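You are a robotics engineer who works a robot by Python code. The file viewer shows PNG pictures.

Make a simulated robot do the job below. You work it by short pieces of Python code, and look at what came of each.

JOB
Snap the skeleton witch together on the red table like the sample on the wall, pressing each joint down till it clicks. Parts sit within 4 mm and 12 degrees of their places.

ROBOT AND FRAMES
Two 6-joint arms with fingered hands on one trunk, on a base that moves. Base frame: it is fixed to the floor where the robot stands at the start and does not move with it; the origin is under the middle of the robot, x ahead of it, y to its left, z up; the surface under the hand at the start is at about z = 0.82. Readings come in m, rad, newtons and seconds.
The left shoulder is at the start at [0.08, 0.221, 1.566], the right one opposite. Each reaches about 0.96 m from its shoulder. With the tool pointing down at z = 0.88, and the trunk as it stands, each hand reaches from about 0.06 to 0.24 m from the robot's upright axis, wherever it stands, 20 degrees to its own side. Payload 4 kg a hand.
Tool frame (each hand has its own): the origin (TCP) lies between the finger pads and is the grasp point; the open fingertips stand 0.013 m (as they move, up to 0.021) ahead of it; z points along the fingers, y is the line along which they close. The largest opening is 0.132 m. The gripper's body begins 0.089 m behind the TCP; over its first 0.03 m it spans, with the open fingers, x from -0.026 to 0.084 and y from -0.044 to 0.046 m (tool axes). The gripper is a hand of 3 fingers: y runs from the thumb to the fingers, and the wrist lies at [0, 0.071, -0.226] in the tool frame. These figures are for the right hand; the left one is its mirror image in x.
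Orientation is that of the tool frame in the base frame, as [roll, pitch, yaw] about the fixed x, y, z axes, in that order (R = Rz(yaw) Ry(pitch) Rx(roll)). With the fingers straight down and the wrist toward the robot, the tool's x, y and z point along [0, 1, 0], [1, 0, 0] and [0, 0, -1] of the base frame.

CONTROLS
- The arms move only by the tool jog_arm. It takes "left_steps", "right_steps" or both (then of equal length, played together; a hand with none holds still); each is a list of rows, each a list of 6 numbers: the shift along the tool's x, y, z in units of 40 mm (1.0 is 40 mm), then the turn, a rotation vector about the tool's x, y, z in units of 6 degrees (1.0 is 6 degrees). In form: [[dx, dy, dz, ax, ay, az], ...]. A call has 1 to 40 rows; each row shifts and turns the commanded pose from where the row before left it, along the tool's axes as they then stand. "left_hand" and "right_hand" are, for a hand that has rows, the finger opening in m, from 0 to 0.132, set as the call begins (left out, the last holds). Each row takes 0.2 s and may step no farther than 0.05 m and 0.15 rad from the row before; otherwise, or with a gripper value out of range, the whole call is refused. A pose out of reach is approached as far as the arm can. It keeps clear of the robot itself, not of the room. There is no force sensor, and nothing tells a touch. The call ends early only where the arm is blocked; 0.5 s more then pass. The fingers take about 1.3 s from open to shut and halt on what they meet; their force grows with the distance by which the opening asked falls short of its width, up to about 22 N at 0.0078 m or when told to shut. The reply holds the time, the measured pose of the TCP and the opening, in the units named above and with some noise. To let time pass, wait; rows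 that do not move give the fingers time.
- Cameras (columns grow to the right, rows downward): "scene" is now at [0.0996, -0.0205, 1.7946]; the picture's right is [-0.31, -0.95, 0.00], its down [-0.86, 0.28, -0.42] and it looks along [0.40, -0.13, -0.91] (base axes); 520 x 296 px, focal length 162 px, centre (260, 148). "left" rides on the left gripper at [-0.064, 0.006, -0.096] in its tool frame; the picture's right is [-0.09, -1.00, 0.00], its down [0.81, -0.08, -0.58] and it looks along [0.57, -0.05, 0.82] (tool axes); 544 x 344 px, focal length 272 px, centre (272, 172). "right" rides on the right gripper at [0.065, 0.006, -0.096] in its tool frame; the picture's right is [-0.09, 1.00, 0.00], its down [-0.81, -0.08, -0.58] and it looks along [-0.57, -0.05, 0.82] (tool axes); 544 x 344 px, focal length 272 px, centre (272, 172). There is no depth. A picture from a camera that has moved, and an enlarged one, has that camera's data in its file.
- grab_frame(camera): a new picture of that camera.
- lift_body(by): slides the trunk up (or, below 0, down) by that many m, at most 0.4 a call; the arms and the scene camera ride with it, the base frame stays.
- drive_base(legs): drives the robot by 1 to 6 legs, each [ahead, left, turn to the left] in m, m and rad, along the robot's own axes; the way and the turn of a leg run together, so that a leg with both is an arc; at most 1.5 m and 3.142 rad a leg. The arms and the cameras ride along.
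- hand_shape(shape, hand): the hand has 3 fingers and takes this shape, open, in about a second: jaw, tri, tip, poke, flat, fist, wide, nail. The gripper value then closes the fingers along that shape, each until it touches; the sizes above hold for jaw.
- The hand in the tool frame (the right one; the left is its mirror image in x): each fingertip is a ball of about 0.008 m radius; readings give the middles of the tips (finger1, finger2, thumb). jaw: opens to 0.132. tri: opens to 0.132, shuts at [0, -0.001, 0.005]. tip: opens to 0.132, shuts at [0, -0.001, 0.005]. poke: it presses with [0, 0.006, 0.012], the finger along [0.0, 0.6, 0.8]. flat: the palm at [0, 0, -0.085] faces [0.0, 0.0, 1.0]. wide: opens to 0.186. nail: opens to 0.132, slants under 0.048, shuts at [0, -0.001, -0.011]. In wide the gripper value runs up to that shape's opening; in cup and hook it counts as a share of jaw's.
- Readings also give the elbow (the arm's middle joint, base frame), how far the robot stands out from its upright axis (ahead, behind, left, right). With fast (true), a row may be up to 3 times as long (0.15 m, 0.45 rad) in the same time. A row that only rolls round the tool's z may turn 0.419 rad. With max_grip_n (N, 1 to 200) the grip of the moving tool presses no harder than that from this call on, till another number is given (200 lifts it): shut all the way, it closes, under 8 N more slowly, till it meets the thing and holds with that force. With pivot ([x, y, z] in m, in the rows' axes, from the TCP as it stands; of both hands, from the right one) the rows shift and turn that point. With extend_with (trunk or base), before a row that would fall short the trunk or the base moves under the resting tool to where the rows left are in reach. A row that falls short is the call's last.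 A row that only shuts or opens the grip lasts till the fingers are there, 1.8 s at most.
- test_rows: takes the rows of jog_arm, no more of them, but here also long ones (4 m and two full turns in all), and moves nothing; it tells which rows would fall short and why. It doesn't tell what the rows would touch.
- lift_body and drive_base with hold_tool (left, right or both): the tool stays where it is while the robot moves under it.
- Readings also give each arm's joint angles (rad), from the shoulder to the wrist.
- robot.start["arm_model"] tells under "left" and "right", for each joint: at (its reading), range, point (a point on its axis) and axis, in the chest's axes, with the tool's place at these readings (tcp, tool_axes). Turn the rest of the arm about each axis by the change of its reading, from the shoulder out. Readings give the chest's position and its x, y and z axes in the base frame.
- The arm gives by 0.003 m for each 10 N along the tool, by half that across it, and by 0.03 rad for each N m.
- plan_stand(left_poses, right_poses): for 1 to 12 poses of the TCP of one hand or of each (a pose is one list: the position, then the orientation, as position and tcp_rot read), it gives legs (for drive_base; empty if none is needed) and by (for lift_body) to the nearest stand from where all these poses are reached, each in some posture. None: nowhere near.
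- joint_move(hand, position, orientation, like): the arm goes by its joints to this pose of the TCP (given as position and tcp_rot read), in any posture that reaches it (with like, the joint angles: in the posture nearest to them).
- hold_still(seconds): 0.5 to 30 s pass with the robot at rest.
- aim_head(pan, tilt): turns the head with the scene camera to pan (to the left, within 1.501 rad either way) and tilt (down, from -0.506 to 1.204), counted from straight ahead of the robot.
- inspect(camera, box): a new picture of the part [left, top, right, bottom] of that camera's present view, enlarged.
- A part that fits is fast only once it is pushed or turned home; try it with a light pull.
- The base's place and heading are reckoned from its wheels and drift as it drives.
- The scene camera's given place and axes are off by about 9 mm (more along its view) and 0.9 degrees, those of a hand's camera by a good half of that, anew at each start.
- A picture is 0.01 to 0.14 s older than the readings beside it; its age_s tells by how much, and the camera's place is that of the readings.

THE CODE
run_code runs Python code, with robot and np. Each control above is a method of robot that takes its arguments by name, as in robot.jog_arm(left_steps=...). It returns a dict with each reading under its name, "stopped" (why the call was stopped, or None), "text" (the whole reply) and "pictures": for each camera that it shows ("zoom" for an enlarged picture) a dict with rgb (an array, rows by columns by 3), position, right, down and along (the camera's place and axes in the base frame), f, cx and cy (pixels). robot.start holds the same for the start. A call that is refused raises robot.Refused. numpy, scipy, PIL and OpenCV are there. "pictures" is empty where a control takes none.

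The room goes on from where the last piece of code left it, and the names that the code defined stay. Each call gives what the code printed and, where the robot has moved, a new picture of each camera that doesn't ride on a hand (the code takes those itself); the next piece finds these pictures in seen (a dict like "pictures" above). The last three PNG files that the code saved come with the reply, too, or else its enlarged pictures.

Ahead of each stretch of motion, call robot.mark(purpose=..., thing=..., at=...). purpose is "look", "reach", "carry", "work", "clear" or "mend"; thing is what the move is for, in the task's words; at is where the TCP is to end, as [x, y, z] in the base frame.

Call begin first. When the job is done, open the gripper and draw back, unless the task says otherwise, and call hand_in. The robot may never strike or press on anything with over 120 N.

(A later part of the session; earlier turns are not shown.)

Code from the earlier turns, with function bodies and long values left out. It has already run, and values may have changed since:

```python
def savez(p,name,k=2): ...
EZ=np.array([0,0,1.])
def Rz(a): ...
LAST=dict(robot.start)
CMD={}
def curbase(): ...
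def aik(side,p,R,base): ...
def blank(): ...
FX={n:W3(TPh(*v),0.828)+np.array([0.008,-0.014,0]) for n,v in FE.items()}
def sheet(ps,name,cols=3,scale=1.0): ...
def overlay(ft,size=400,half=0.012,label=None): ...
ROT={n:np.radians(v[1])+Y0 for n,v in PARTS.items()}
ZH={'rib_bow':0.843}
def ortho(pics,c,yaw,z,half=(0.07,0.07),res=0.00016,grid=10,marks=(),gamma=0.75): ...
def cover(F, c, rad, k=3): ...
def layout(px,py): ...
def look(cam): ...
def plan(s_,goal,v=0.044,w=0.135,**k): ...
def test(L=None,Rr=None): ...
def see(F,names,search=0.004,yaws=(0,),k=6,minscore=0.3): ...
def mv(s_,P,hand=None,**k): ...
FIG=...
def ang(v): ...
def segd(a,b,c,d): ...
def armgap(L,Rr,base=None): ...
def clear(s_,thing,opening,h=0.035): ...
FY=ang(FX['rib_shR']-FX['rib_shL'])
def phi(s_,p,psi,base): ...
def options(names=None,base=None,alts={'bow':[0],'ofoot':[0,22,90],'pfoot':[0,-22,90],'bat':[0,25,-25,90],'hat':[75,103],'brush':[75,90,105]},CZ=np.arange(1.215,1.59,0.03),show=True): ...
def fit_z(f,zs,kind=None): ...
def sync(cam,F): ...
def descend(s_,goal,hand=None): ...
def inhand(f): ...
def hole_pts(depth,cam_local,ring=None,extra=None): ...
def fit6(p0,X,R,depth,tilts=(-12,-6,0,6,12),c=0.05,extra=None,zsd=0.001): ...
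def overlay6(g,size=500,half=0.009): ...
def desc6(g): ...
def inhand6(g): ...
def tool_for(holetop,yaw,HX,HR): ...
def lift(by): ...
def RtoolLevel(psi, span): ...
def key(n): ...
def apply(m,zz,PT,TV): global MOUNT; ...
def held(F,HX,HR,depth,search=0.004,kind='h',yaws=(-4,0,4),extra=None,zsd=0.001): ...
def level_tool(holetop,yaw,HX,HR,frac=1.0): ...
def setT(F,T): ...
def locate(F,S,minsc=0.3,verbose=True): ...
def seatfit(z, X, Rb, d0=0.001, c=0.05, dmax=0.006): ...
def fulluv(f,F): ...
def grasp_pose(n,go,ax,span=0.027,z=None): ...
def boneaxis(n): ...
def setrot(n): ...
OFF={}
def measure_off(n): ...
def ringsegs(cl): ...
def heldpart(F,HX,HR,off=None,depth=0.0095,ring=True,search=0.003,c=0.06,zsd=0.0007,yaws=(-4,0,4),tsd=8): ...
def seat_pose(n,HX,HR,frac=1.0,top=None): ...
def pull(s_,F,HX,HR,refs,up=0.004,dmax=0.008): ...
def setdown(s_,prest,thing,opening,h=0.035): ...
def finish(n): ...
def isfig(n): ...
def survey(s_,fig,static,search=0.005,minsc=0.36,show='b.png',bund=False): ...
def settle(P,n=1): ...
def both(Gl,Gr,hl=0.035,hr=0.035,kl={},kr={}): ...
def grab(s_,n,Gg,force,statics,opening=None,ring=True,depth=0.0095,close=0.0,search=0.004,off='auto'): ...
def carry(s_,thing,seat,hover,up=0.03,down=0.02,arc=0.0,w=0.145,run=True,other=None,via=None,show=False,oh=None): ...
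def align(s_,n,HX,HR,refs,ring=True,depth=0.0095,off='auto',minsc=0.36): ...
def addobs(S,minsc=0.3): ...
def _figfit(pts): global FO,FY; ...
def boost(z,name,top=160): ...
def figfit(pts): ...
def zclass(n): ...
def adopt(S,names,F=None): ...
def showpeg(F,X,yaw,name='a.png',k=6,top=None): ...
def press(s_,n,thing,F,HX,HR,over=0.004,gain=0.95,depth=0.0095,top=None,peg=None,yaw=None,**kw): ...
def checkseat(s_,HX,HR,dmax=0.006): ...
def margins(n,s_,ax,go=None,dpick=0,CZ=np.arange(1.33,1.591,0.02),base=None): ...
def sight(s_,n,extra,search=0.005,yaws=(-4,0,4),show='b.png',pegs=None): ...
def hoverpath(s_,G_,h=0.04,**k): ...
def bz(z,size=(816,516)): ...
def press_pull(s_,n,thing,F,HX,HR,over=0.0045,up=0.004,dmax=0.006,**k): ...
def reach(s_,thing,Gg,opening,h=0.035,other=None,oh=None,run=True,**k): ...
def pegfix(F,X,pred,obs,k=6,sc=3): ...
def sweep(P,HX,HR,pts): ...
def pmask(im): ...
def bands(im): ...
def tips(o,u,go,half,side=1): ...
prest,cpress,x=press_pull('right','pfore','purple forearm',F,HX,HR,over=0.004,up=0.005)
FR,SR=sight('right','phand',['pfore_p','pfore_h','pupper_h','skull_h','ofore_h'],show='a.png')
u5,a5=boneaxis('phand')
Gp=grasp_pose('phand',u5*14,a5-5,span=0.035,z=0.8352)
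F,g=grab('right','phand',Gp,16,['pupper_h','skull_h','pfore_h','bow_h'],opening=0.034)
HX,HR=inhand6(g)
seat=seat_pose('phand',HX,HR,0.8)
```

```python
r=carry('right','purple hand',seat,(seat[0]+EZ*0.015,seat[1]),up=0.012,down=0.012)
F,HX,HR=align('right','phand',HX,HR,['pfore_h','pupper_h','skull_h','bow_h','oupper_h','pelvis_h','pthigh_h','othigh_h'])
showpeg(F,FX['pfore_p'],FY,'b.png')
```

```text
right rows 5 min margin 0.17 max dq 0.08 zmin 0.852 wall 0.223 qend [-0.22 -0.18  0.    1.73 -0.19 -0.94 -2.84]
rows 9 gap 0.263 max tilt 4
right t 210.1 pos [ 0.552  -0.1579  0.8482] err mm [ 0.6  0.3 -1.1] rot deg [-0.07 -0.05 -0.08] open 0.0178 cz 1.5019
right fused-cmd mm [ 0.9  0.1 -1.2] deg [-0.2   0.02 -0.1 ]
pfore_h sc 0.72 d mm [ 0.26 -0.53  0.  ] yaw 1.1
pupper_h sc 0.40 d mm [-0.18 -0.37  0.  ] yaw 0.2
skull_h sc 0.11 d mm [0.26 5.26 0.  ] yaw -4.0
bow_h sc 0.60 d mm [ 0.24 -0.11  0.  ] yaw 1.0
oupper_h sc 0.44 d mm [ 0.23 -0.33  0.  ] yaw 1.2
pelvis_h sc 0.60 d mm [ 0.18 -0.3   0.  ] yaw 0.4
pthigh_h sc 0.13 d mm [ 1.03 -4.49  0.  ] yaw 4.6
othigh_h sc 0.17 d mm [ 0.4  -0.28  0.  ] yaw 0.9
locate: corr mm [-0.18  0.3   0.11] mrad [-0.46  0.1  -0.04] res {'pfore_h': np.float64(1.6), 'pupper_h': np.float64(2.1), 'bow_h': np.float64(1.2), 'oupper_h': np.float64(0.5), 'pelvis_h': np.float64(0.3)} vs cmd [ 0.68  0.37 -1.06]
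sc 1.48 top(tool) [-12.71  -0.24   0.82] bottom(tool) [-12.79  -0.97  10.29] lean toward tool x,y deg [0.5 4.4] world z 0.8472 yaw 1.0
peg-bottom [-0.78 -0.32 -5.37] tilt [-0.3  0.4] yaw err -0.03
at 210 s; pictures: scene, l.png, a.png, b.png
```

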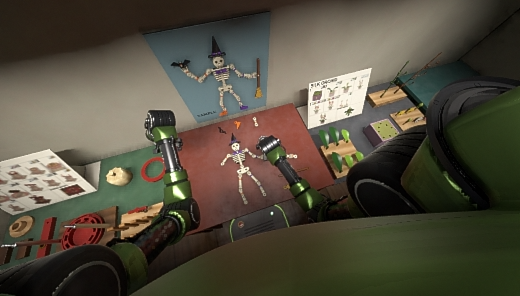

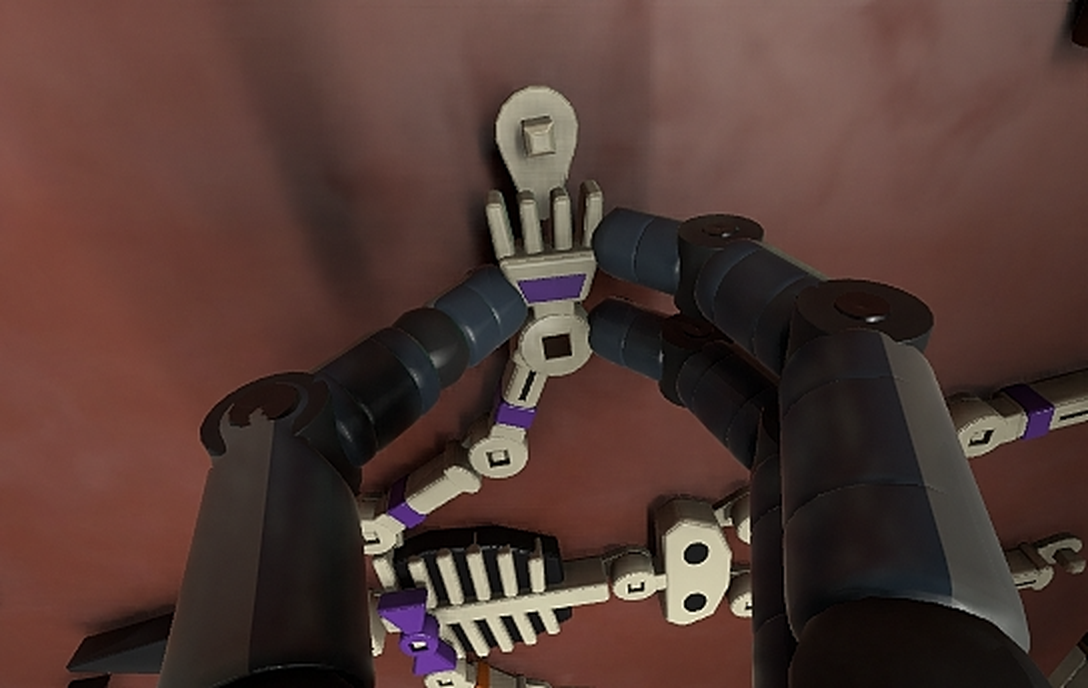

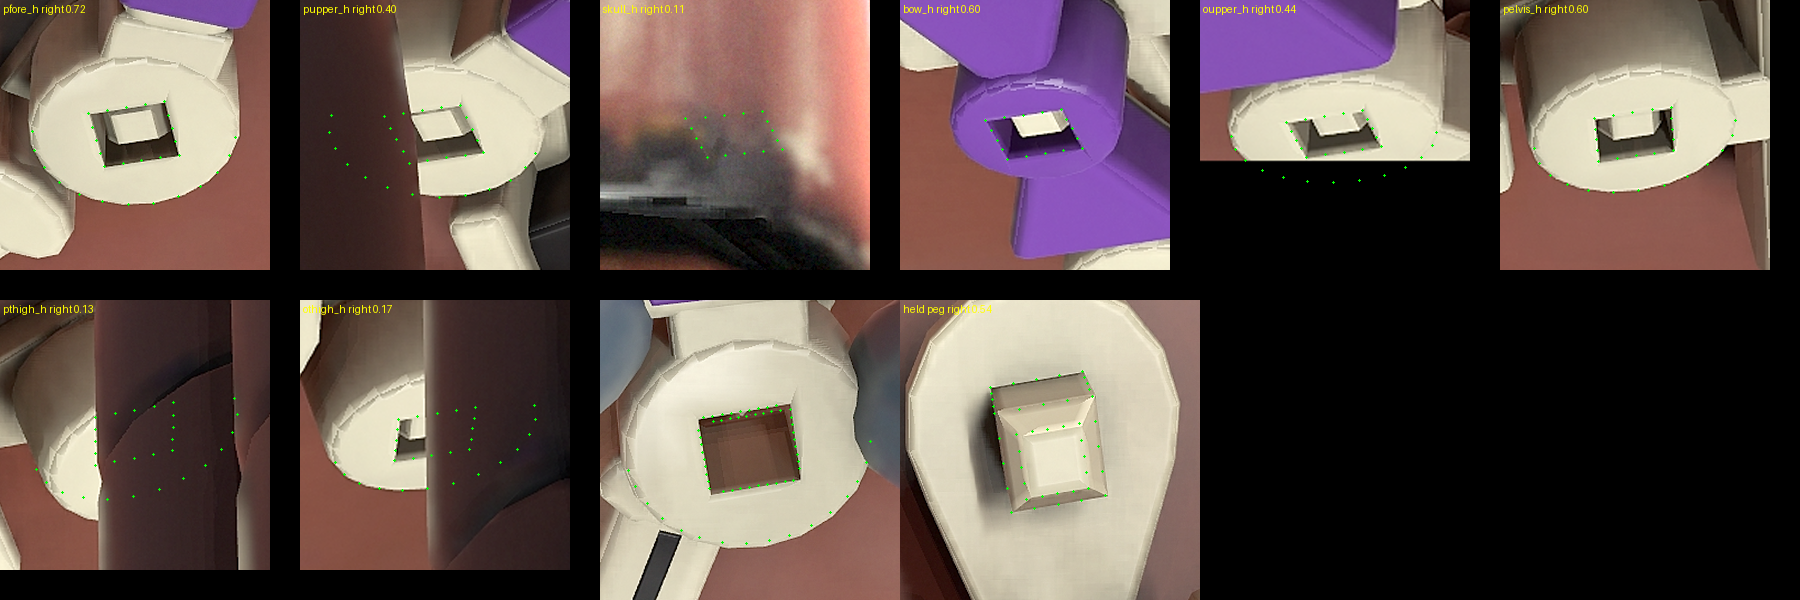

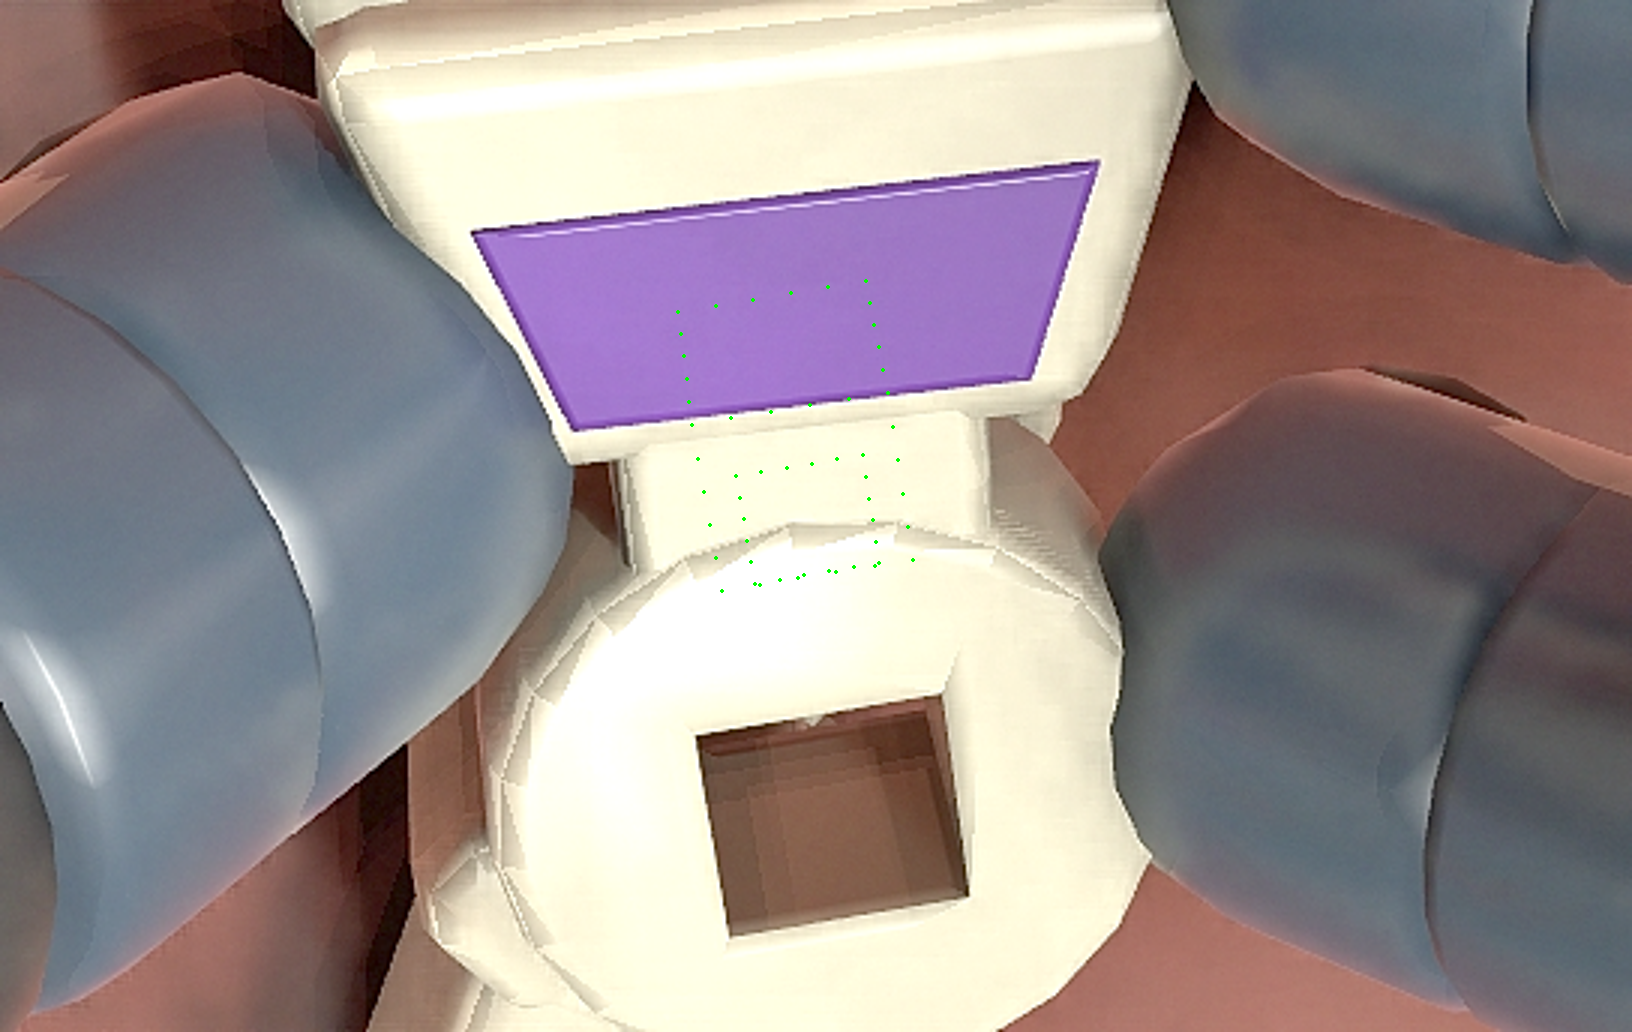

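```python
prest,cpress,x=press_pull('right','phand','purple hand',F,HX,HR,over=0.004,up=0.005)
```

```text
to seat mm 13.72 gap 5.37 shift [-0.74 -0.31 -0.  ] yaw 0.0
right t 211.5 pos [ 0.5532 -0.1579  0.8346] err mm [2.6 0.6 3.1] rot deg [-0.28 -0.17 -0.14] open 0.0178 cz 1.5026
right fused-cmd mm [ 2.6 -0.2  2.7] deg [-0.35 -0.2  -0.09]
seat: peg top 1.08 mm under the rim, side -0.01 mm, sc 0.57, hole sc 0.86
right t 212.5 pos [ 0.5525 -0.1565  0.839 ] err mm [ 1.9  2.  -1.5] rot deg [-0.16  0.04 -0.08] open 0.0178 cz 1.5019
right fused-cmd mm [ 1.8  1.  -1.5] deg [-0.26  0.02 -0.09]
rose mm 4.7
seat: peg top 1.22 mm under the rim, side 0.02 mm, sc 0.53, hole sc 0.85
at 212 s; pictures: scene, a.png
```

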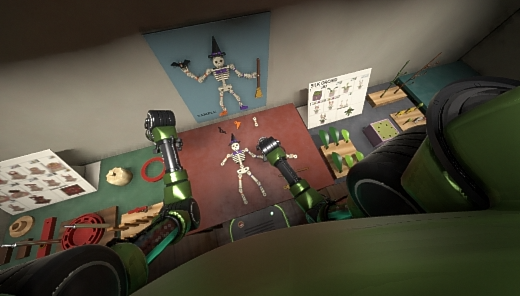

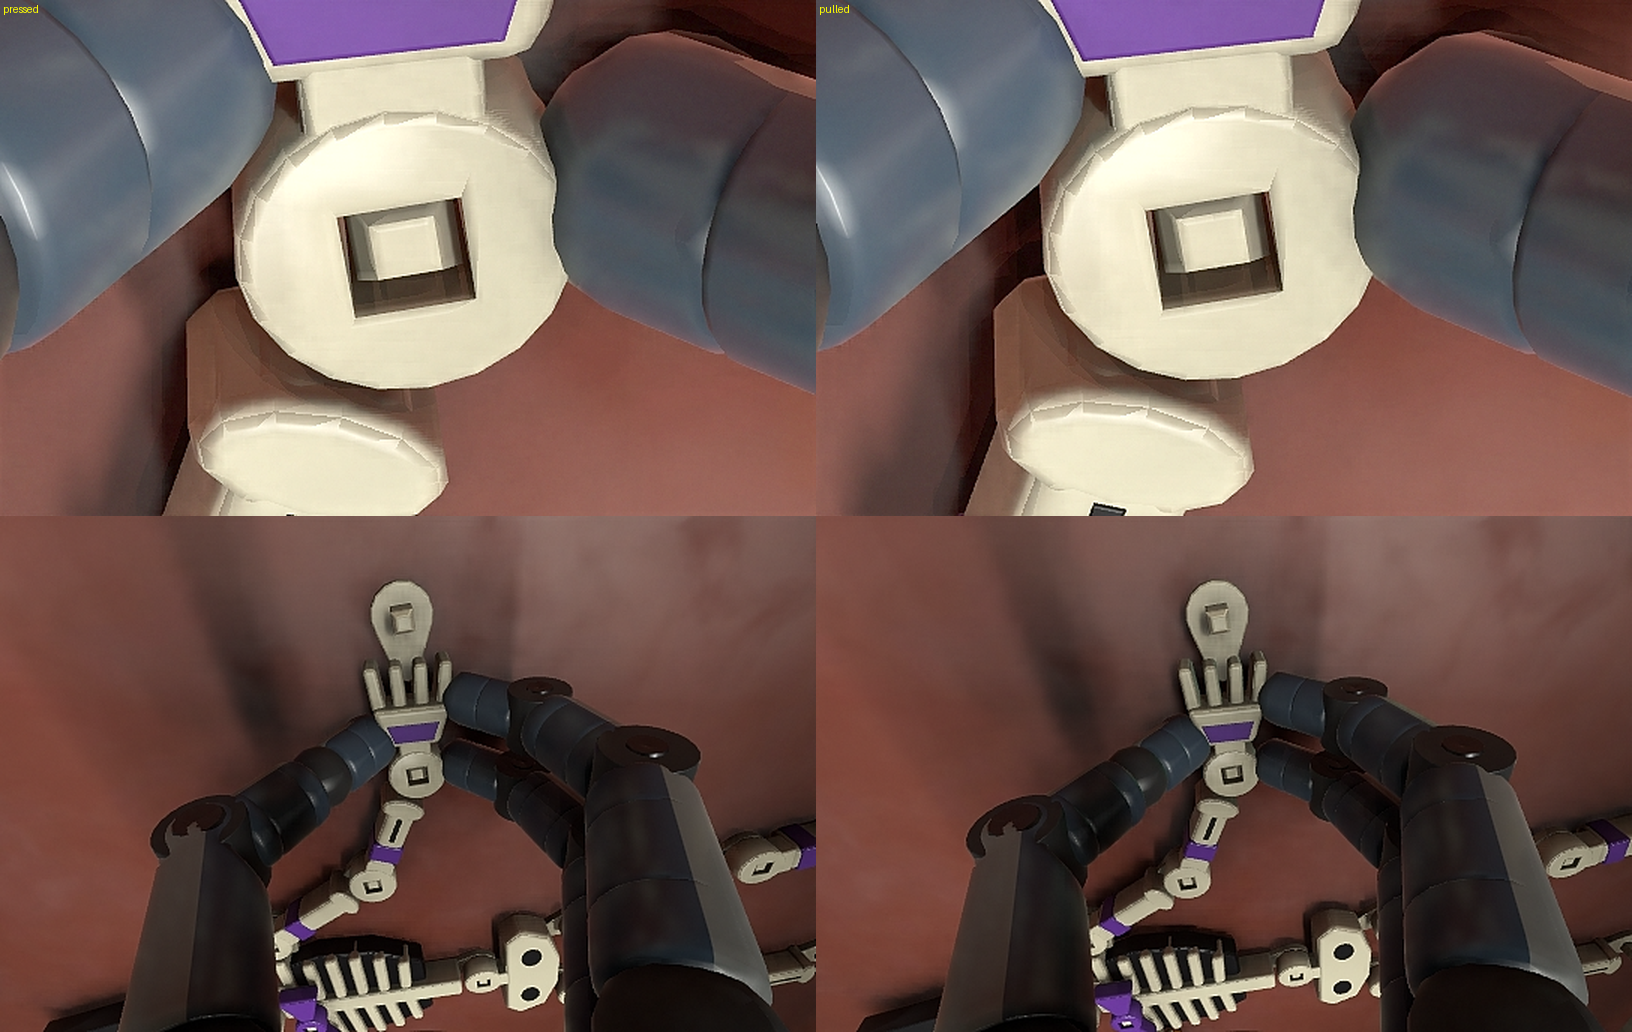

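```python
setdown('right',prest+EZ*0.0012,'purple hand',0.036,0.03); finish('phand')
F,S=survey('right',['phand_p','phand_h','pfore_h','pupper_h','bow_h','pelvis_h','pshin_h'],[],bund=True); CMD['right']=F['T']
setrot('broom'); CZ=np.arange(1.38,1.591,0.03); print(np.round(CZ,2))
for dp in (0,-10,-20,-25,-30,-35): margins('broom','right',270,dpick=dp,CZ=CZ)
for go in ((0,-30),(0,30)):
    margins('broom','right',90,go=go,CZ=CZ); margins('broom','left',90,go=go,CZ=CZ)
margins('broom','left',270,CZ=CZ)
for ax in (255,260,270,75,90,105): margins('brush','right',ax,CZ=CZ)
```

```text
right t 213.2 pos [ 0.5511 -0.1569  0.8356] err mm [ 0.5  1.6 -0.8] rot deg [-0.16  0.04 -0.08] open 0.0175 cz 1.5019
right t 215.4 pos [ 0.5515 -0.1594  0.8665] err mm [ 0.9 -0.9  0.1] rot deg [-0.16  0.04 -0.2 ] open 0.0375 cz 1.5019
figure at [-140.2  648.9] yaw 1.03 {'rib_shL': [0.0, -0.0], 'rib_neck': [0.0, 0.0]}
right fused-cmd mm [ 1.  -0.7 -0.7] deg [-0.24  0.03 -0.18]
phand_p sc 0.43 d mm [ 0.38 -0.76  0.  ] yaw 1.2
phand_h sc 0.71 d mm [ 0.43 -0.86  0.  ] yaw 0.8
pfore_h sc 0.73 d mm [ 0.63 -1.01  0.  ] yaw 1.2
pupper_h sc 0.65 d mm [ 0.28 -0.7   0.  ] yaw 0.6
bow_h sc 0.61 d mm [ 0.5  -0.34  0.  ] yaw 1.3
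pelvis_h sc 0.64 d mm [ 0.14 -0.6   0.  ] yaw 0.4
pshin_h sc 0.01 d mm [ 1.38 -6.23  0.  ] yaw 3.0
left [ 8.48 -0.09  7.15] [0.22 0.13 0.16] sd [0.22 0.24 0.61] [0.06 0.06 0.06]
right [  0.39  -2.06 -12.04] [0.1  0.18 0.23] sd [0.24 0.27 0.65] [0.06 0.06 0.06]
{'bow_h': (0.8295, 0.7), 'hat_h': (0.8324, 0.7), 'peg': (0.8323, 0.6), 'rib_bow': (0.8432, 0.7), 'ring': (0.8335, 0.6), 'skull_h': (0.8386, 0.6)}
rms mm 0.031089495446677974 tips 0.8272125636873653 view rms 0.3046355393473919 0.014261143989418312
[('oupper_p', 'right', 6.2, [0.05, -0.12]), ('rib_shR', 'left', 8.4, [0.02, 0.11]), ('pshin_p', 'left', 68.2, [0.0, 0.11]), ('othigh_h', 'left', 92.8, [0.07, -0.08])]
figure at [-139.7  649.3] yaw 1.11 {'phand_p': [-0.15, 0.03], 'phand_h': [-0.04, -0.09], 'pfore_h': [0.23, -0.29], 'pupper_h': [-0.09, -0.06], 'bow_h': [0.19, 0.26], 'pelvis_h': [-0.14, 0.15]}
broom len 91.98 (fig 91.71) rot 87.10
[1.38 1.41 1.44 1.47 1.5  1.53 1.56 1.59]
broom right 270 phi -160 -> 86 wall 0.421
     0.26  0.35  0.44  0.49  0.54  0.59  0.65  0.71
     0.04  0.10  0.17  0.23  0.30  0.37  0.44  0.52
broom right 270 phi -170 -> 86 wall 0.421
     0.12  0.14  0.16  0.18  0.21  0.24  0.27  0.32
     0.04  0.10  0.17  0.23  0.30  0.37  0.44  0.52
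broom right 270 phi 179 -> 86 wall 0.421
    -0.11 -0.11 -0.11 -0.11 -0.10 -0.10 -0.09 -0.09
     0.04  0.10  0.17  0.23  0.30  0.37  0.44  0.52
broom right 270 phi 174 -> 86 wall 0.421
     0.03  0.05  0.06  0.07  0.09  0.11  0.14  0.17
     0.04  0.10  0.17  0.23  0.30  0.37  0.44  0.52
broom right 270 phi 169 -> 86 wall 0.421
     0.17  0.20  0.22  0.24  0.27  0.31  0.35  0.41
     0.04  0.10  0.17  0.23  0.30  0.37  0.44  0.52
broom right 270 phi 164 -> 86 wall 0.421
     0.26  0.34  0.37  0.40  0.44  0.49  0.54  0.61
     0.04  0.10  0.17  0.23  0.30  0.37  0.44  0.52
broom right 90 phi 19 -> -93 wall 0.337
    -0.50 -0.41 -0.33 -0.24 -0.16 -0.07  0.02  0.11
     0.11  0.17  0.24  0.30  0.37  0.44  0.51  0.58
broom left 90 phi 64 -> -36 wall 0.337
     0.13  0.21  0.05 -0.12 -0.29 -0.47 -0.66 -0.85
    -0.18 -0.09  0.01  0.10 -0.08 -0.26 -0.45 -0.65
broom right 90 phi 4 -> -92 wall 0.334
    -0.53 -0.44 -0.35 -0.27 -0.18 -0.09 -0.00  0.09
     0.13  0.19  0.26  0.33  0.39  0.46  0.54  0.62
broom left 90 phi 62 -> -41 wall 0.334
    -0.01  0.07  0.15  0.25  0.12 -0.08 -0.28 -0.48
    -0.04  0.07 -0.04 -0.19 -0.36 -0.54 -0.72 -0.91
broom left 270 phi -115 -> 143 wall 0.421
     0.56  0.57  0.55  0.38  0.19  0.00 -0.21 -0.41
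     0.61  0.65  0.69  0.74  0.80  0.60  0.39  0.17
brush right 255 phi 165 -> 70 wall 0.486
     0.16  0.26  0.34  0.37  0.40  0.44  0.47  0.52
    -0.16 -0.09 -0.02  0.05  0.12  0.19  0.27  0.34
brush right 260 phi 170 -> 75 wall 0.486
     0.16  0.26  0.32  0.35  0.39  0.43  0.47  0.51
    -0.11 -0.04  0.03  0.10  0.17  0.24  0.31  0.38
brush right 270 phi -179 -> 85 wall 0.486
    -0.12 -0.12 -0.12 -0.12 -0.12 -0.11 -0.11 -0.11
    -0.00  0.06  0.13  0.20  0.27  0.33  0.40  0.47
brush right 75 phi -14 -> -109 wall 0.405
    -0.47 -0.38 -0.29 -0.21 -0.13 -0.04  0.04  0.13
     0.27  0.34  0.41  0.47  0.53  0.60  0.66  0.73
brush right 90 phi 0 -> -94 wall 0.402
    -0.49 -0.40 -0.31 -0.22 -0.14 -0.06  0.03  0.11
     0.09  0.16  0.23  0.30  0.36  0.43  0.49  0.56
brush right 105 phi 15 -> -79 wall 0.404
    -0.47 -0.38 -0.29 -0.21 -0.13 -0.04  0.04  0.13
    -0.07  0.00  0.07  0.14  0.21  0.27  0.34  0.42
at 215 s; pictures: scene, b.png
```

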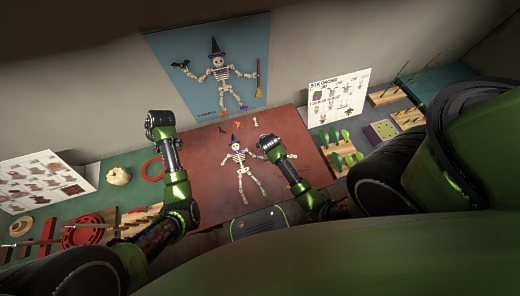

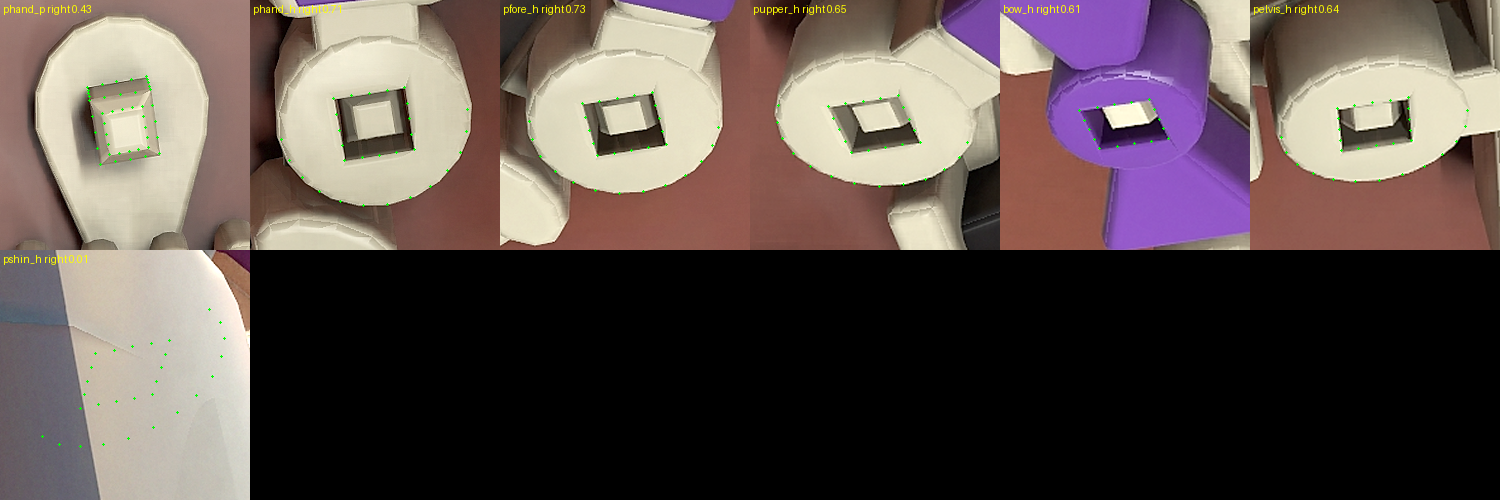

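```python
for dp in (-8,-10,-12,-14): margins('broom','right',270,go=(0,25),dpick=dp,CZ=[1.46,1.50])
Gb=grasp_pose('broom',(0,25),270-13)
r=reach('right','broom',Gb,0.032,h=0.035,arc=0.006)
FR=look('right'); SR=see(FR,['broom_h'],search=0.008,yaws=(-4,0,4)); SR.update(see(FR,['brush_h','pshin_p','pshin_h','oshin_p','oshin_h','pthigh_h','phand_p','ohand_h'],search=0.005))
sheet([overlay(f,250) for f in SR.values()],'b.png',6); savez(FR,'l.png')
c=FX['broom_h']+Rz(ROT['broom'])@np.r_[0,0.025,0]
sheet([ortho(cover(FR,c,0.07),c,ROT['broom']+np.pi/2,0.8325,(0.075,0.03),0.00012,marks=tips((0,0),np.array([1.,0]),0,5.0))],'a.png',1)
```

```text
broom right 270 phi 177 -> 87 wall 0.418
    -0.05 -0.04
     0.24  0.33
broom right 270 phi 175 -> 87 wall 0.418
     0.02  0.04
     0.24  0.33
broom right 270 phi 173 -> 87 wall 0.418
     0.09  0.12
     0.24  0.33
broom right 270 phi 171 -> 87 wall 0.418
     0.16  0.19
     0.24  0.33
right rows 6 min margin 0.10 max dq 0.09 zmin 0.868 wall 0.280 qend [ 0.1  -0.58  0.    2.06 -0.14 -0.84 -2.91]
gap 0.266 lean 0.0 max tilt 4
right t 217.3 pos [ 0.3944 -0.213   0.8715] err mm [0.3 0.1 1.3] rot deg [ 0.04 -0.26  0.11] open 0.0313 cz 1.5009
right fused-cmd mm [0.3 0.  0.9] deg [-0.04 -0.27  0.2 ]
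broom_h sc 0.58 d mm [-0.14  0.    0.  ] yaw 87.1
brush_h sc 0.10 d mm [-0.83  0.12  0.  ] yaw 73.0
pshin_p sc 0.07 d mm [ 1.82 -9.29  0.  ] yaw -6.2
pshin_h sc 0.60 d mm [-0.29  2.55  0.  ] yaw 0.9
oshin_p sc 0.06 d mm [-1.67 -3.5   0.  ] yaw -2.8
oshin_h sc 0.58 d mm [0.82 4.24 0.  ] yaw -0.1
pthigh_h sc 0.56 d mm [0.28 2.25 0.  ] yaw 1.1
phand_p sc 0.09 d mm [-4.27  0.43  0.  ] yaw 8.3
ohand_h sc 0.64 d mm [-0.01 -0.43  0.  ] yaw 46.7
at 217 s; pictures: scene, b.png, l.png, a.png
```

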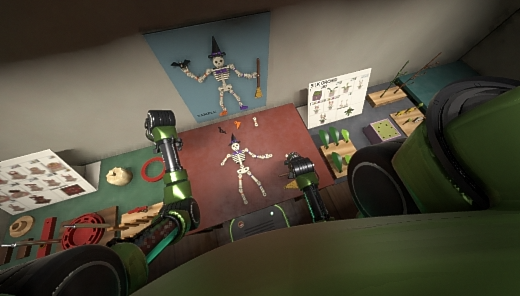

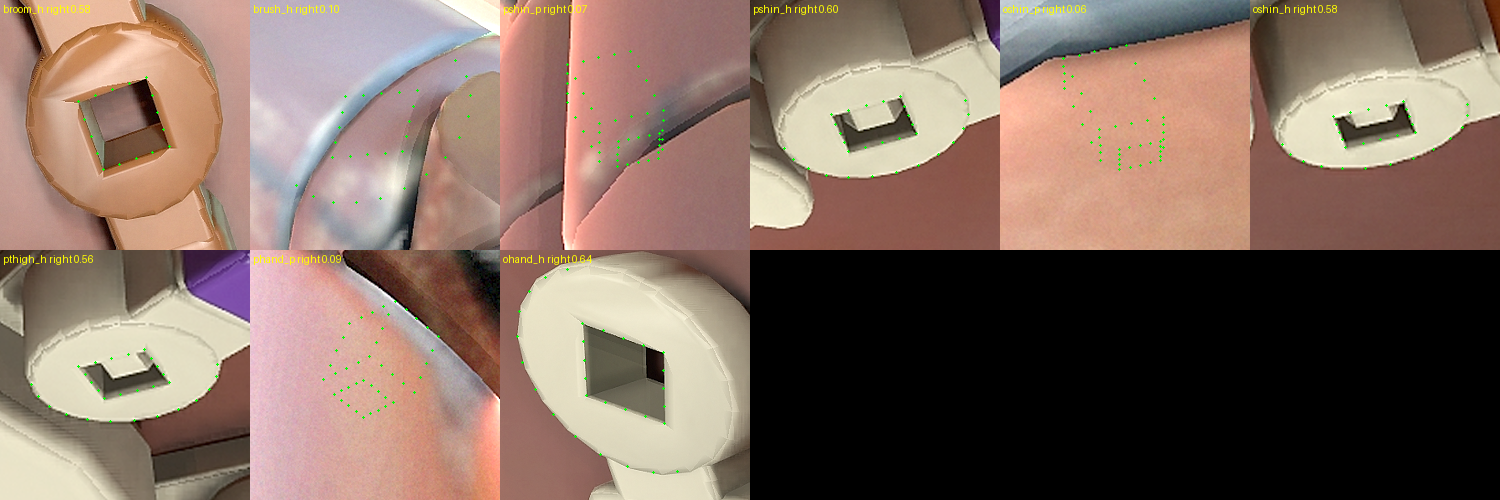

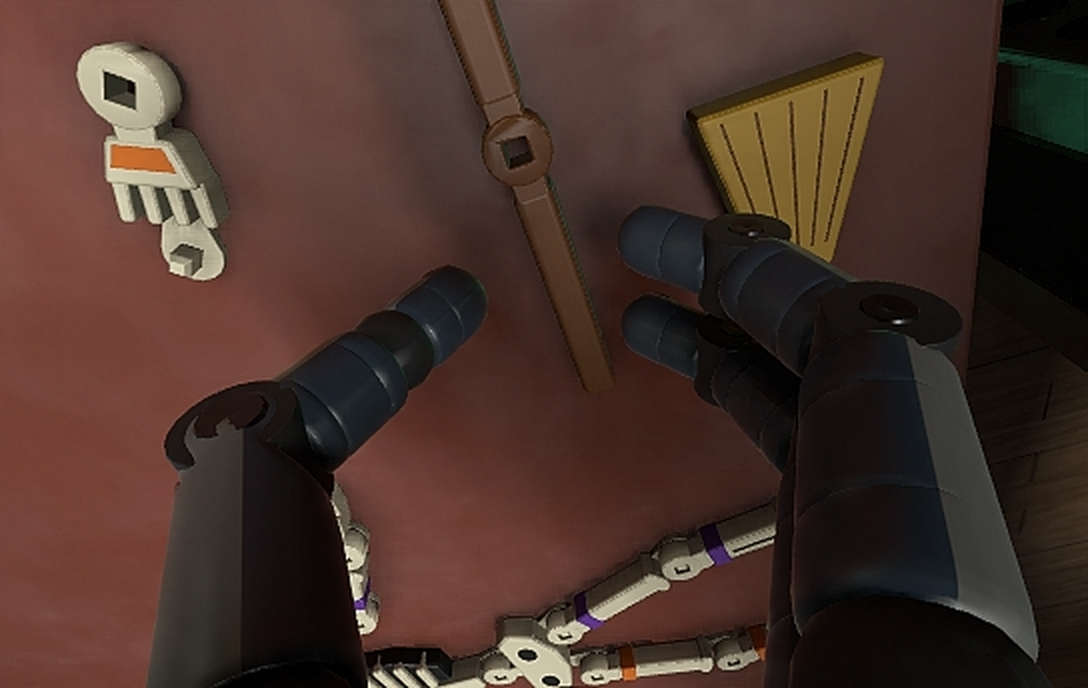

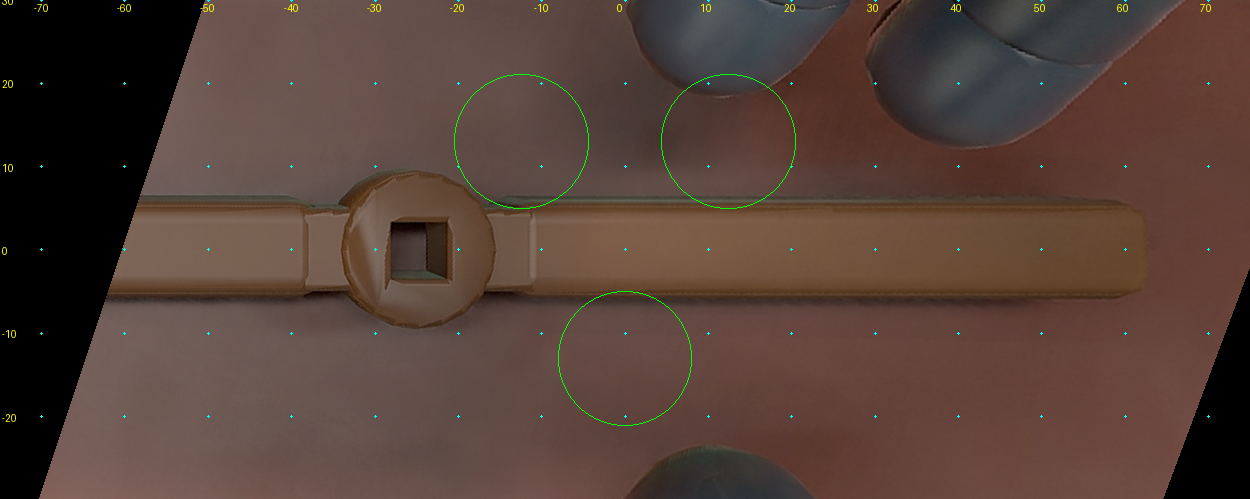

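```python
ok={k:SR[k] for k in ('broom_h','ohand_h')}; addobs(ok,0.4); locate(FR,ok); adopt(ok,['broom_h'],FR); CMD['right']=FR['T']
Gb=grasp_pose('broom',(0,28),270-13,z=0.8352); print(aik('right',*Gb,curbase())[1])
robot.mark(purpose='reach',thing='broom',at=[float(x) for x in Gb[0]])
descend('right',Gb,hand=0.028)
r=mv('right',[CMD['right']],hand=0.0,max_grip_n=14); print(r['right_fingertips'])
F=look('right'); S=see(F,['ohand_h','ohand_p'],search=0.003); locate(F,S,0.38); p,R=F['T']; print('TCP z %.4f'%p[2]); savez(F,'l.png')
Rp=Rz(ROT['broom']-np.radians(13)); Xh=p-Rp@np.r_[0,0.028,0]; Xh[2]=ZH['ring']
g=heldpart(F,R.T@(Xh-p),R.T@Rp,None,search=0.004,ring=False); sheet([overlay6(g,500,0.011)],'a.png',6)
HX,HR=inhand6(g)
```

```text
locate: corr mm [ 0.27  0.21 -0.58] mrad [-0.01 -0.05  0.53] res {'broom_h': np.float64(0.9), 'ohand_h': np.float64(0.8)} vs cmd [0.57 0.23 0.31]
0.14144943601262838
right t 218.4 pos [ 0.3953 -0.2101  0.8357] err mm [0.2 0.1 0.5] rot deg [0.18 0.19 0.34] open 0.0266 cz 1.5009
right t 219.8 pos [ 0.3953 -0.2096  0.8368] err mm [0.2 0.6 1.6] rot deg [0.18 0.19 0.34] open 0.0115 cz 1.5009
[[0.0118, 0.0098, 0.0068], [-0.0118, 0.0174, 0.0049], [0.0007, -0.0151, 0.0042]]
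right fused-cmd mm [-0.3  0.4  0.5] deg [0.16 0.19 0.26]
ohand_p sc 0.40 d mm [ 1.09 -0.34  0.  ] yaw 48.8
locate: corr mm [-0.75  0.33 -0.29] mrad [ 0.03  0.05 -0.01] res {'ohand_p': np.float64(0.1)} vs cmd [-1.03  0.73  0.18]
TCP z 0.8354
sc 0.20 top(tool) [28.82 -0.8   1.86] bottom(tool) [28.83 -1.51 11.33] lean toward tool x,y deg [-0.   4.3] world z 0.8335 yaw 81.9
at 220 s; pictures: scene, l.png
```

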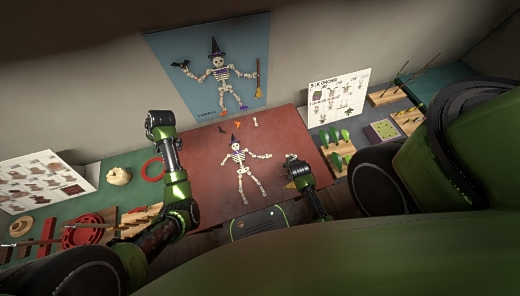

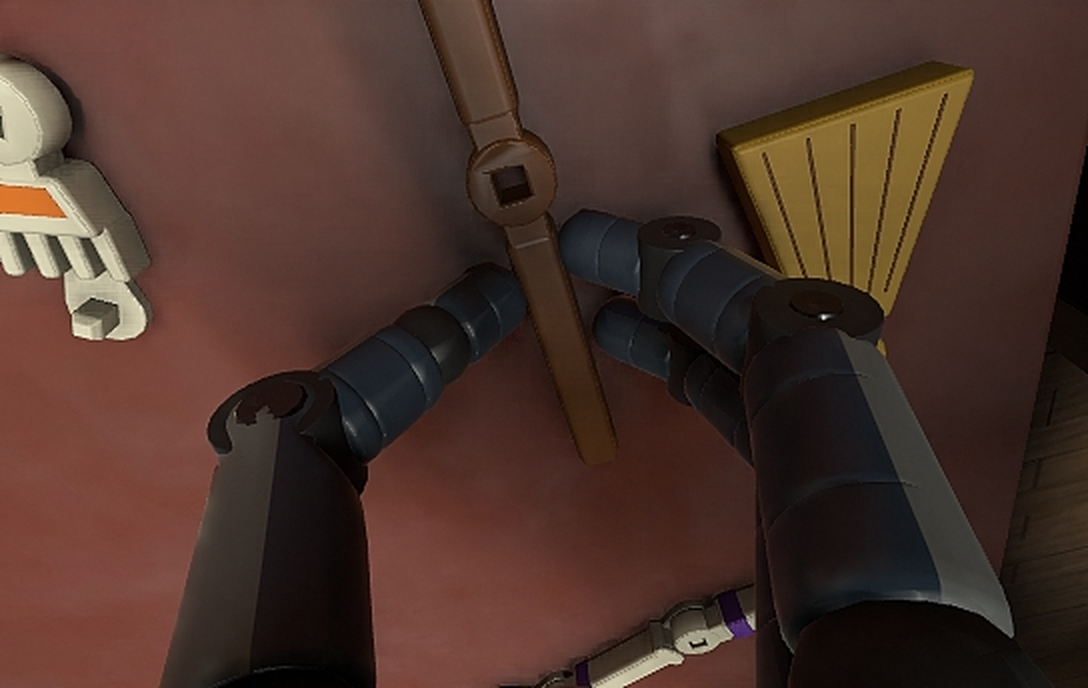

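```python
F=look('right'); p,R=F['T']
g=heldpart(F,R.T@(FX['broom_h']-p),R.T@Rz(ROT['broom']),None,search=0.005,ring=False,yaws=(-4,0,4)); HX,HR=inhand6(g)
print(LAST['right_fingertips'])
ft=np.array(LAST['right_fingertips'])
for t in ft: print(np.round(HR.T@(t-HX)*1e3,1))
c=g['X']+g['R']@np.r_[0,0.025,0]
yb=ang(g['R'][:,1]); mk=[]
for t in ft:
    w=p+R@t-c; mk.append((w@np.r_[np.cos(yb),np.sin(yb),0]*1e3,w@np.r_[-np.sin(yb),np.cos(yb),0]*1e3,8))
A=ortho(cover(F,c,0.07),c,yb,0.8325,(0.075,0.03),0.00012,marks=mk)
sheet([A,overlay6(g,500,0.011)],'a.png',1)
```

```text
right fused-cmd mm [-0.3  0.4  0.5] deg [0.16 0.19 0.26]
sc 0.70 top(tool) [27.99 -6.12  1.5 ] bottom(tool) [28.06 -6.59 10.99] lean toward tool x,y deg [-0.4  2.8] world z 0.8338 yaw 84.8
[[0.0118, 0.0098, 0.0068], [-0.0118, 0.0174, 0.0049], [0.0007, -0.0151, 0.0042]]
[-13.   18.9  -4.4]
[-16.1  43.4  -2. ]
[13.6 25.3 -2.9]
at 220 s; pictures: a.png
```

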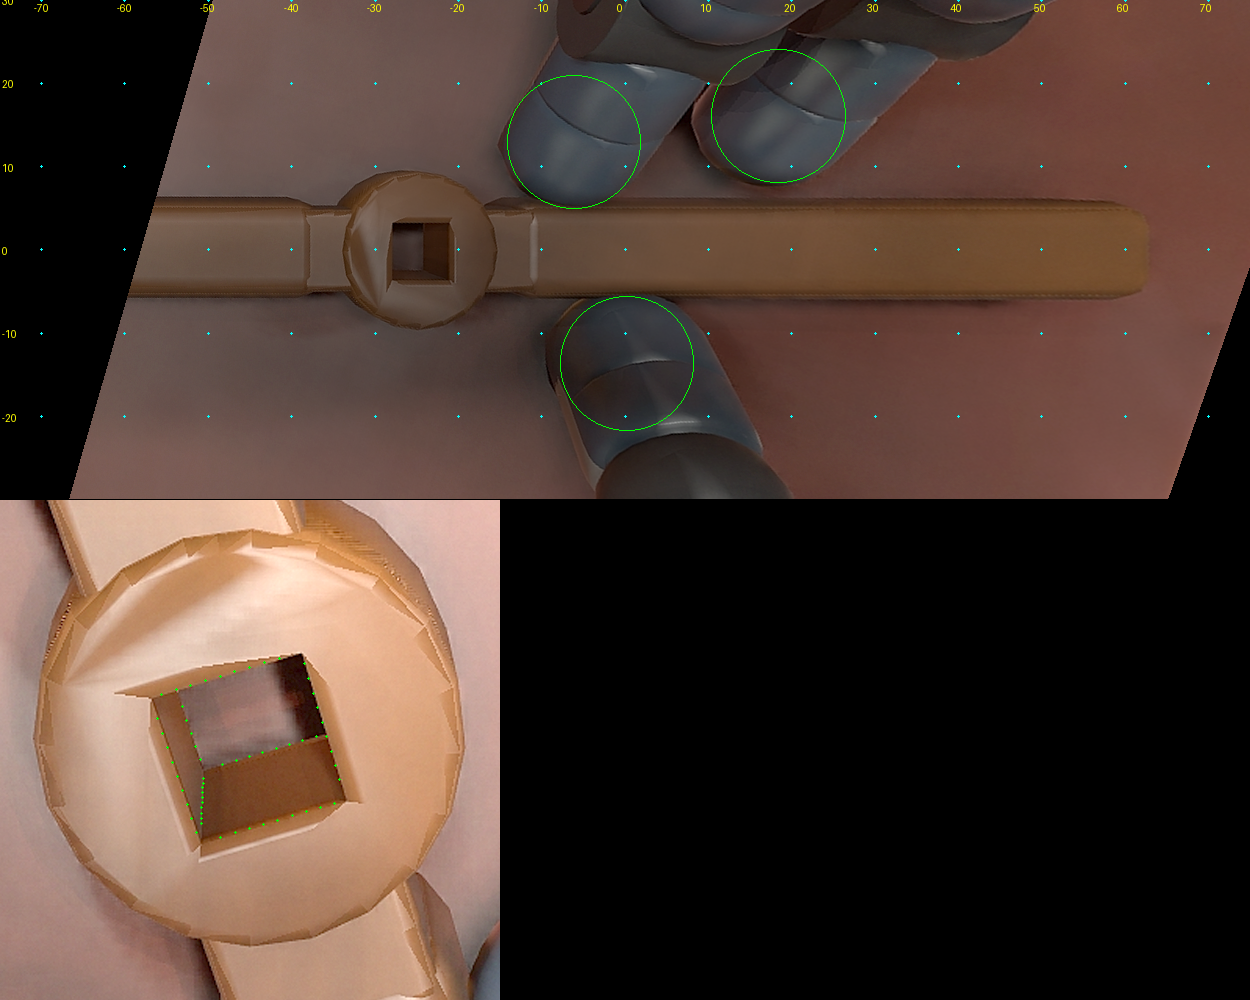

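```python
seat=seat_pose('broom',HX,HR,0.8)
robot.mark(purpose='carry',thing='broom',at=[float(x) for x in seat[0]])
c0=CMD['right']; r=mv('right',[(c0[0]+EZ*h,c0[1]) for h in (0.004,0.012,0.016)],hand=0.0,max_grip_n=16); print(r['right_fingertips'])
F=look('right'); p,R=F['T']; savez(F,'l.png')
g=heldpart(F,HX,HR,None,search=0.007,ring=False,yaws=(-12,-8,-4,0,4)); sheet([overlay6(g,500,0.011)],'a.png',1)
```

```text
right t 221.0 pos [ 0.3931 -0.2106  0.8519] err mm [-2.  -0.4  0.7] rot deg [0.18 0.19 0.34] open 0.0118 cz 1.5009
[[0.0124, 0.0102, 0.0055], [-0.0122, 0.014, 0.0034], [0.0003, -0.0124, 0.0033]]
right fused-cmd mm [-1.4 -0.7 -0. ] deg [0.16 0.22 0.3 ]
sc 0.65 top(tool) [28.31 -3.75  0.53] bottom(tool) [28.2  -4.61  9.99] lean toward tool x,y deg [0.6 5.2] world z 0.8504 yaw 83.2
at 221 s; pictures: scene, l.png, a.png
```

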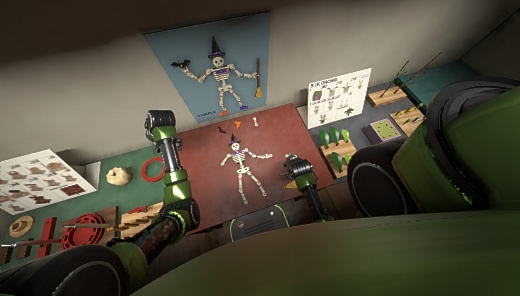

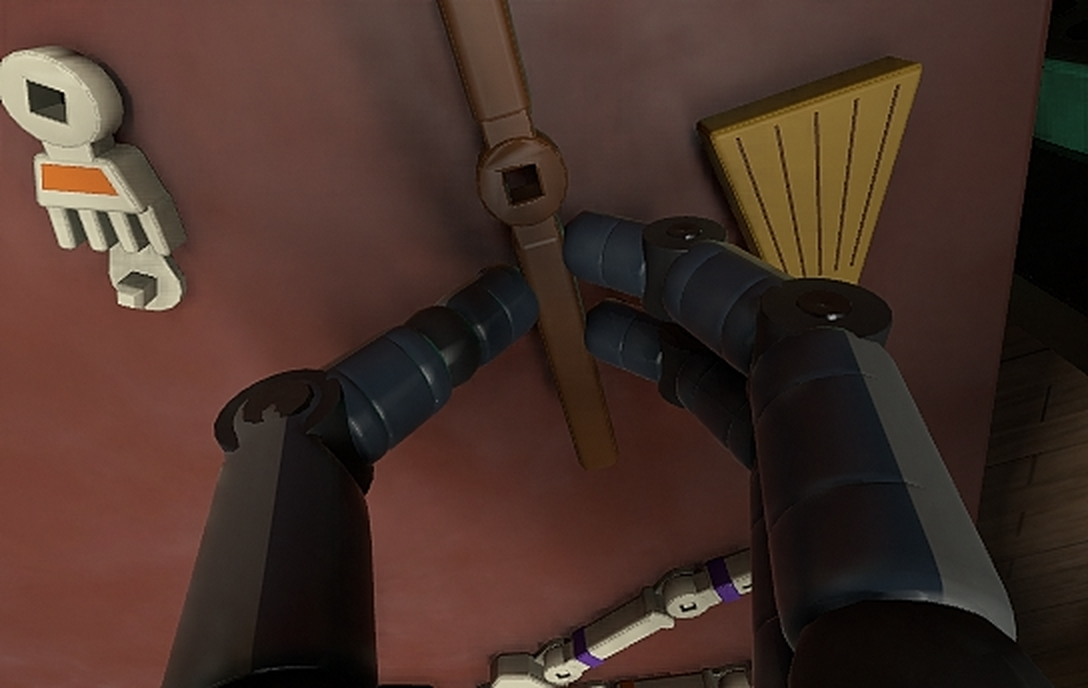

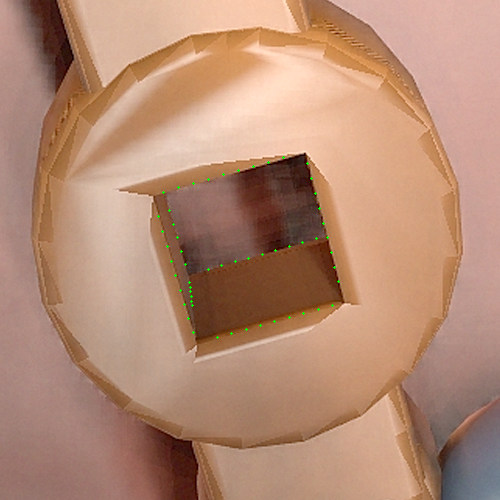

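```python
HX,HR=inhand6(g); seat=seat_pose('broom',HX,HR,0.9); hov=(seat[0]+EZ*0.016,seat[1])
P=plan('right',(hov[0]+EZ*0.003,hov[1]),up=0.02,down=0.02,w=0.145,v=0.04)+[hov,hov]
print([round(aik('right',seat[0]+EZ*dz,seat[1],curbase())[1],2) for dz in (0.015,0,-0.004)],armgap(None,P))
W=[min((p+(HX+np.array(q_)*1e-3@HR.T)@R.T)[2]-0.821 for q_ in ((0,88,-12.5),(0,-100,-12.5))) for p,R in P]; print(np.round(np.array(W)*1e3,1))
if min(W[2:-4])>0.018 and test(None,P):
    robot.mark(purpose='carry',thing='broom',at=[float(x) for x in seat[0]])
    mv('right',P)
    F,HX,HR=align('right','broom',HX,HR,['phand_h','pfore_h','pupper_h','skull_h','bow_h','ofore_h','ohand_p','phand_p'],ring=False,off=None)
    showpeg(F,FX['phand_p'],FY,'b.png')
else: blank()
```

```text
right rows 13 min margin 0.17 max dq 0.22 zmin 0.853 wall 0.227 qend [-0.2   0.06  0.    1.48 -0.59 -1.74 -1.29]
[np.float64(0.27), np.float64(0.31), np.float64(0.32)] 0.2529956914052838
[27.  30.5 32.9 34.1 34.8 35.2 35.3 35.1 34.7 33.9 32.2 29.3 18.9 15.9
 15.9]
right t 224.1 pos [ 0.5682 -0.2014  0.8498] err mm [ 0.  -0.9 -0.2] rot deg [0.34 0.3  0.3 ] open 0.011 cz 1.5022
right fused-cmd mm [ 0.5 -0.3 -0.6] deg [0.35 0.32 0.33]
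phand_h sc 0.68 d mm [-0.31 -0.06  0.  ] yaw 0.7
pfore_h sc 0.61 d mm [-0.18 -0.17  0.  ] yaw 1.3
pupper_h sc 0.59 d mm [-0.56  0.25  0.  ] yaw 0.8
ofore_h sc 0.58 d mm [ 0.02 -0.49  0.  ] yaw -43.9
ohand_p sc 0.42 d mm [-0.05 -0.75  0.  ] yaw 47.1
phand_p sc 0.18 d mm [ 3.38 -0.93  0.  ] yaw 0.4
locate: corr mm [ 0.24  0.22 -0.25] mrad [ 0.19 -0.25 -1.31] res {'phand_h': np.float64(1.4), 'pfore_h': np.float64(1.1), 'pupper_h': np.float64(3.7), 'ofore_h': np.float64(3.5), 'ohand_p': np.float64(2.8)} vs cmd [ 0.75 -0.07 -0.9 ]
sc 0.75 top(tool) [28.6  -3.89  0.2 ] bottom(tool) [28.49 -4.55  9.68] lean toward tool x,y deg [0.7 4. ] world z 0.8491 yaw 1.0
peg-bottom [-0.4   0.07 -7.27] tilt [-0.1 -0.9] yaw err -0.08
at 224 s; pictures: scene, l.png, a.png, b.png
```

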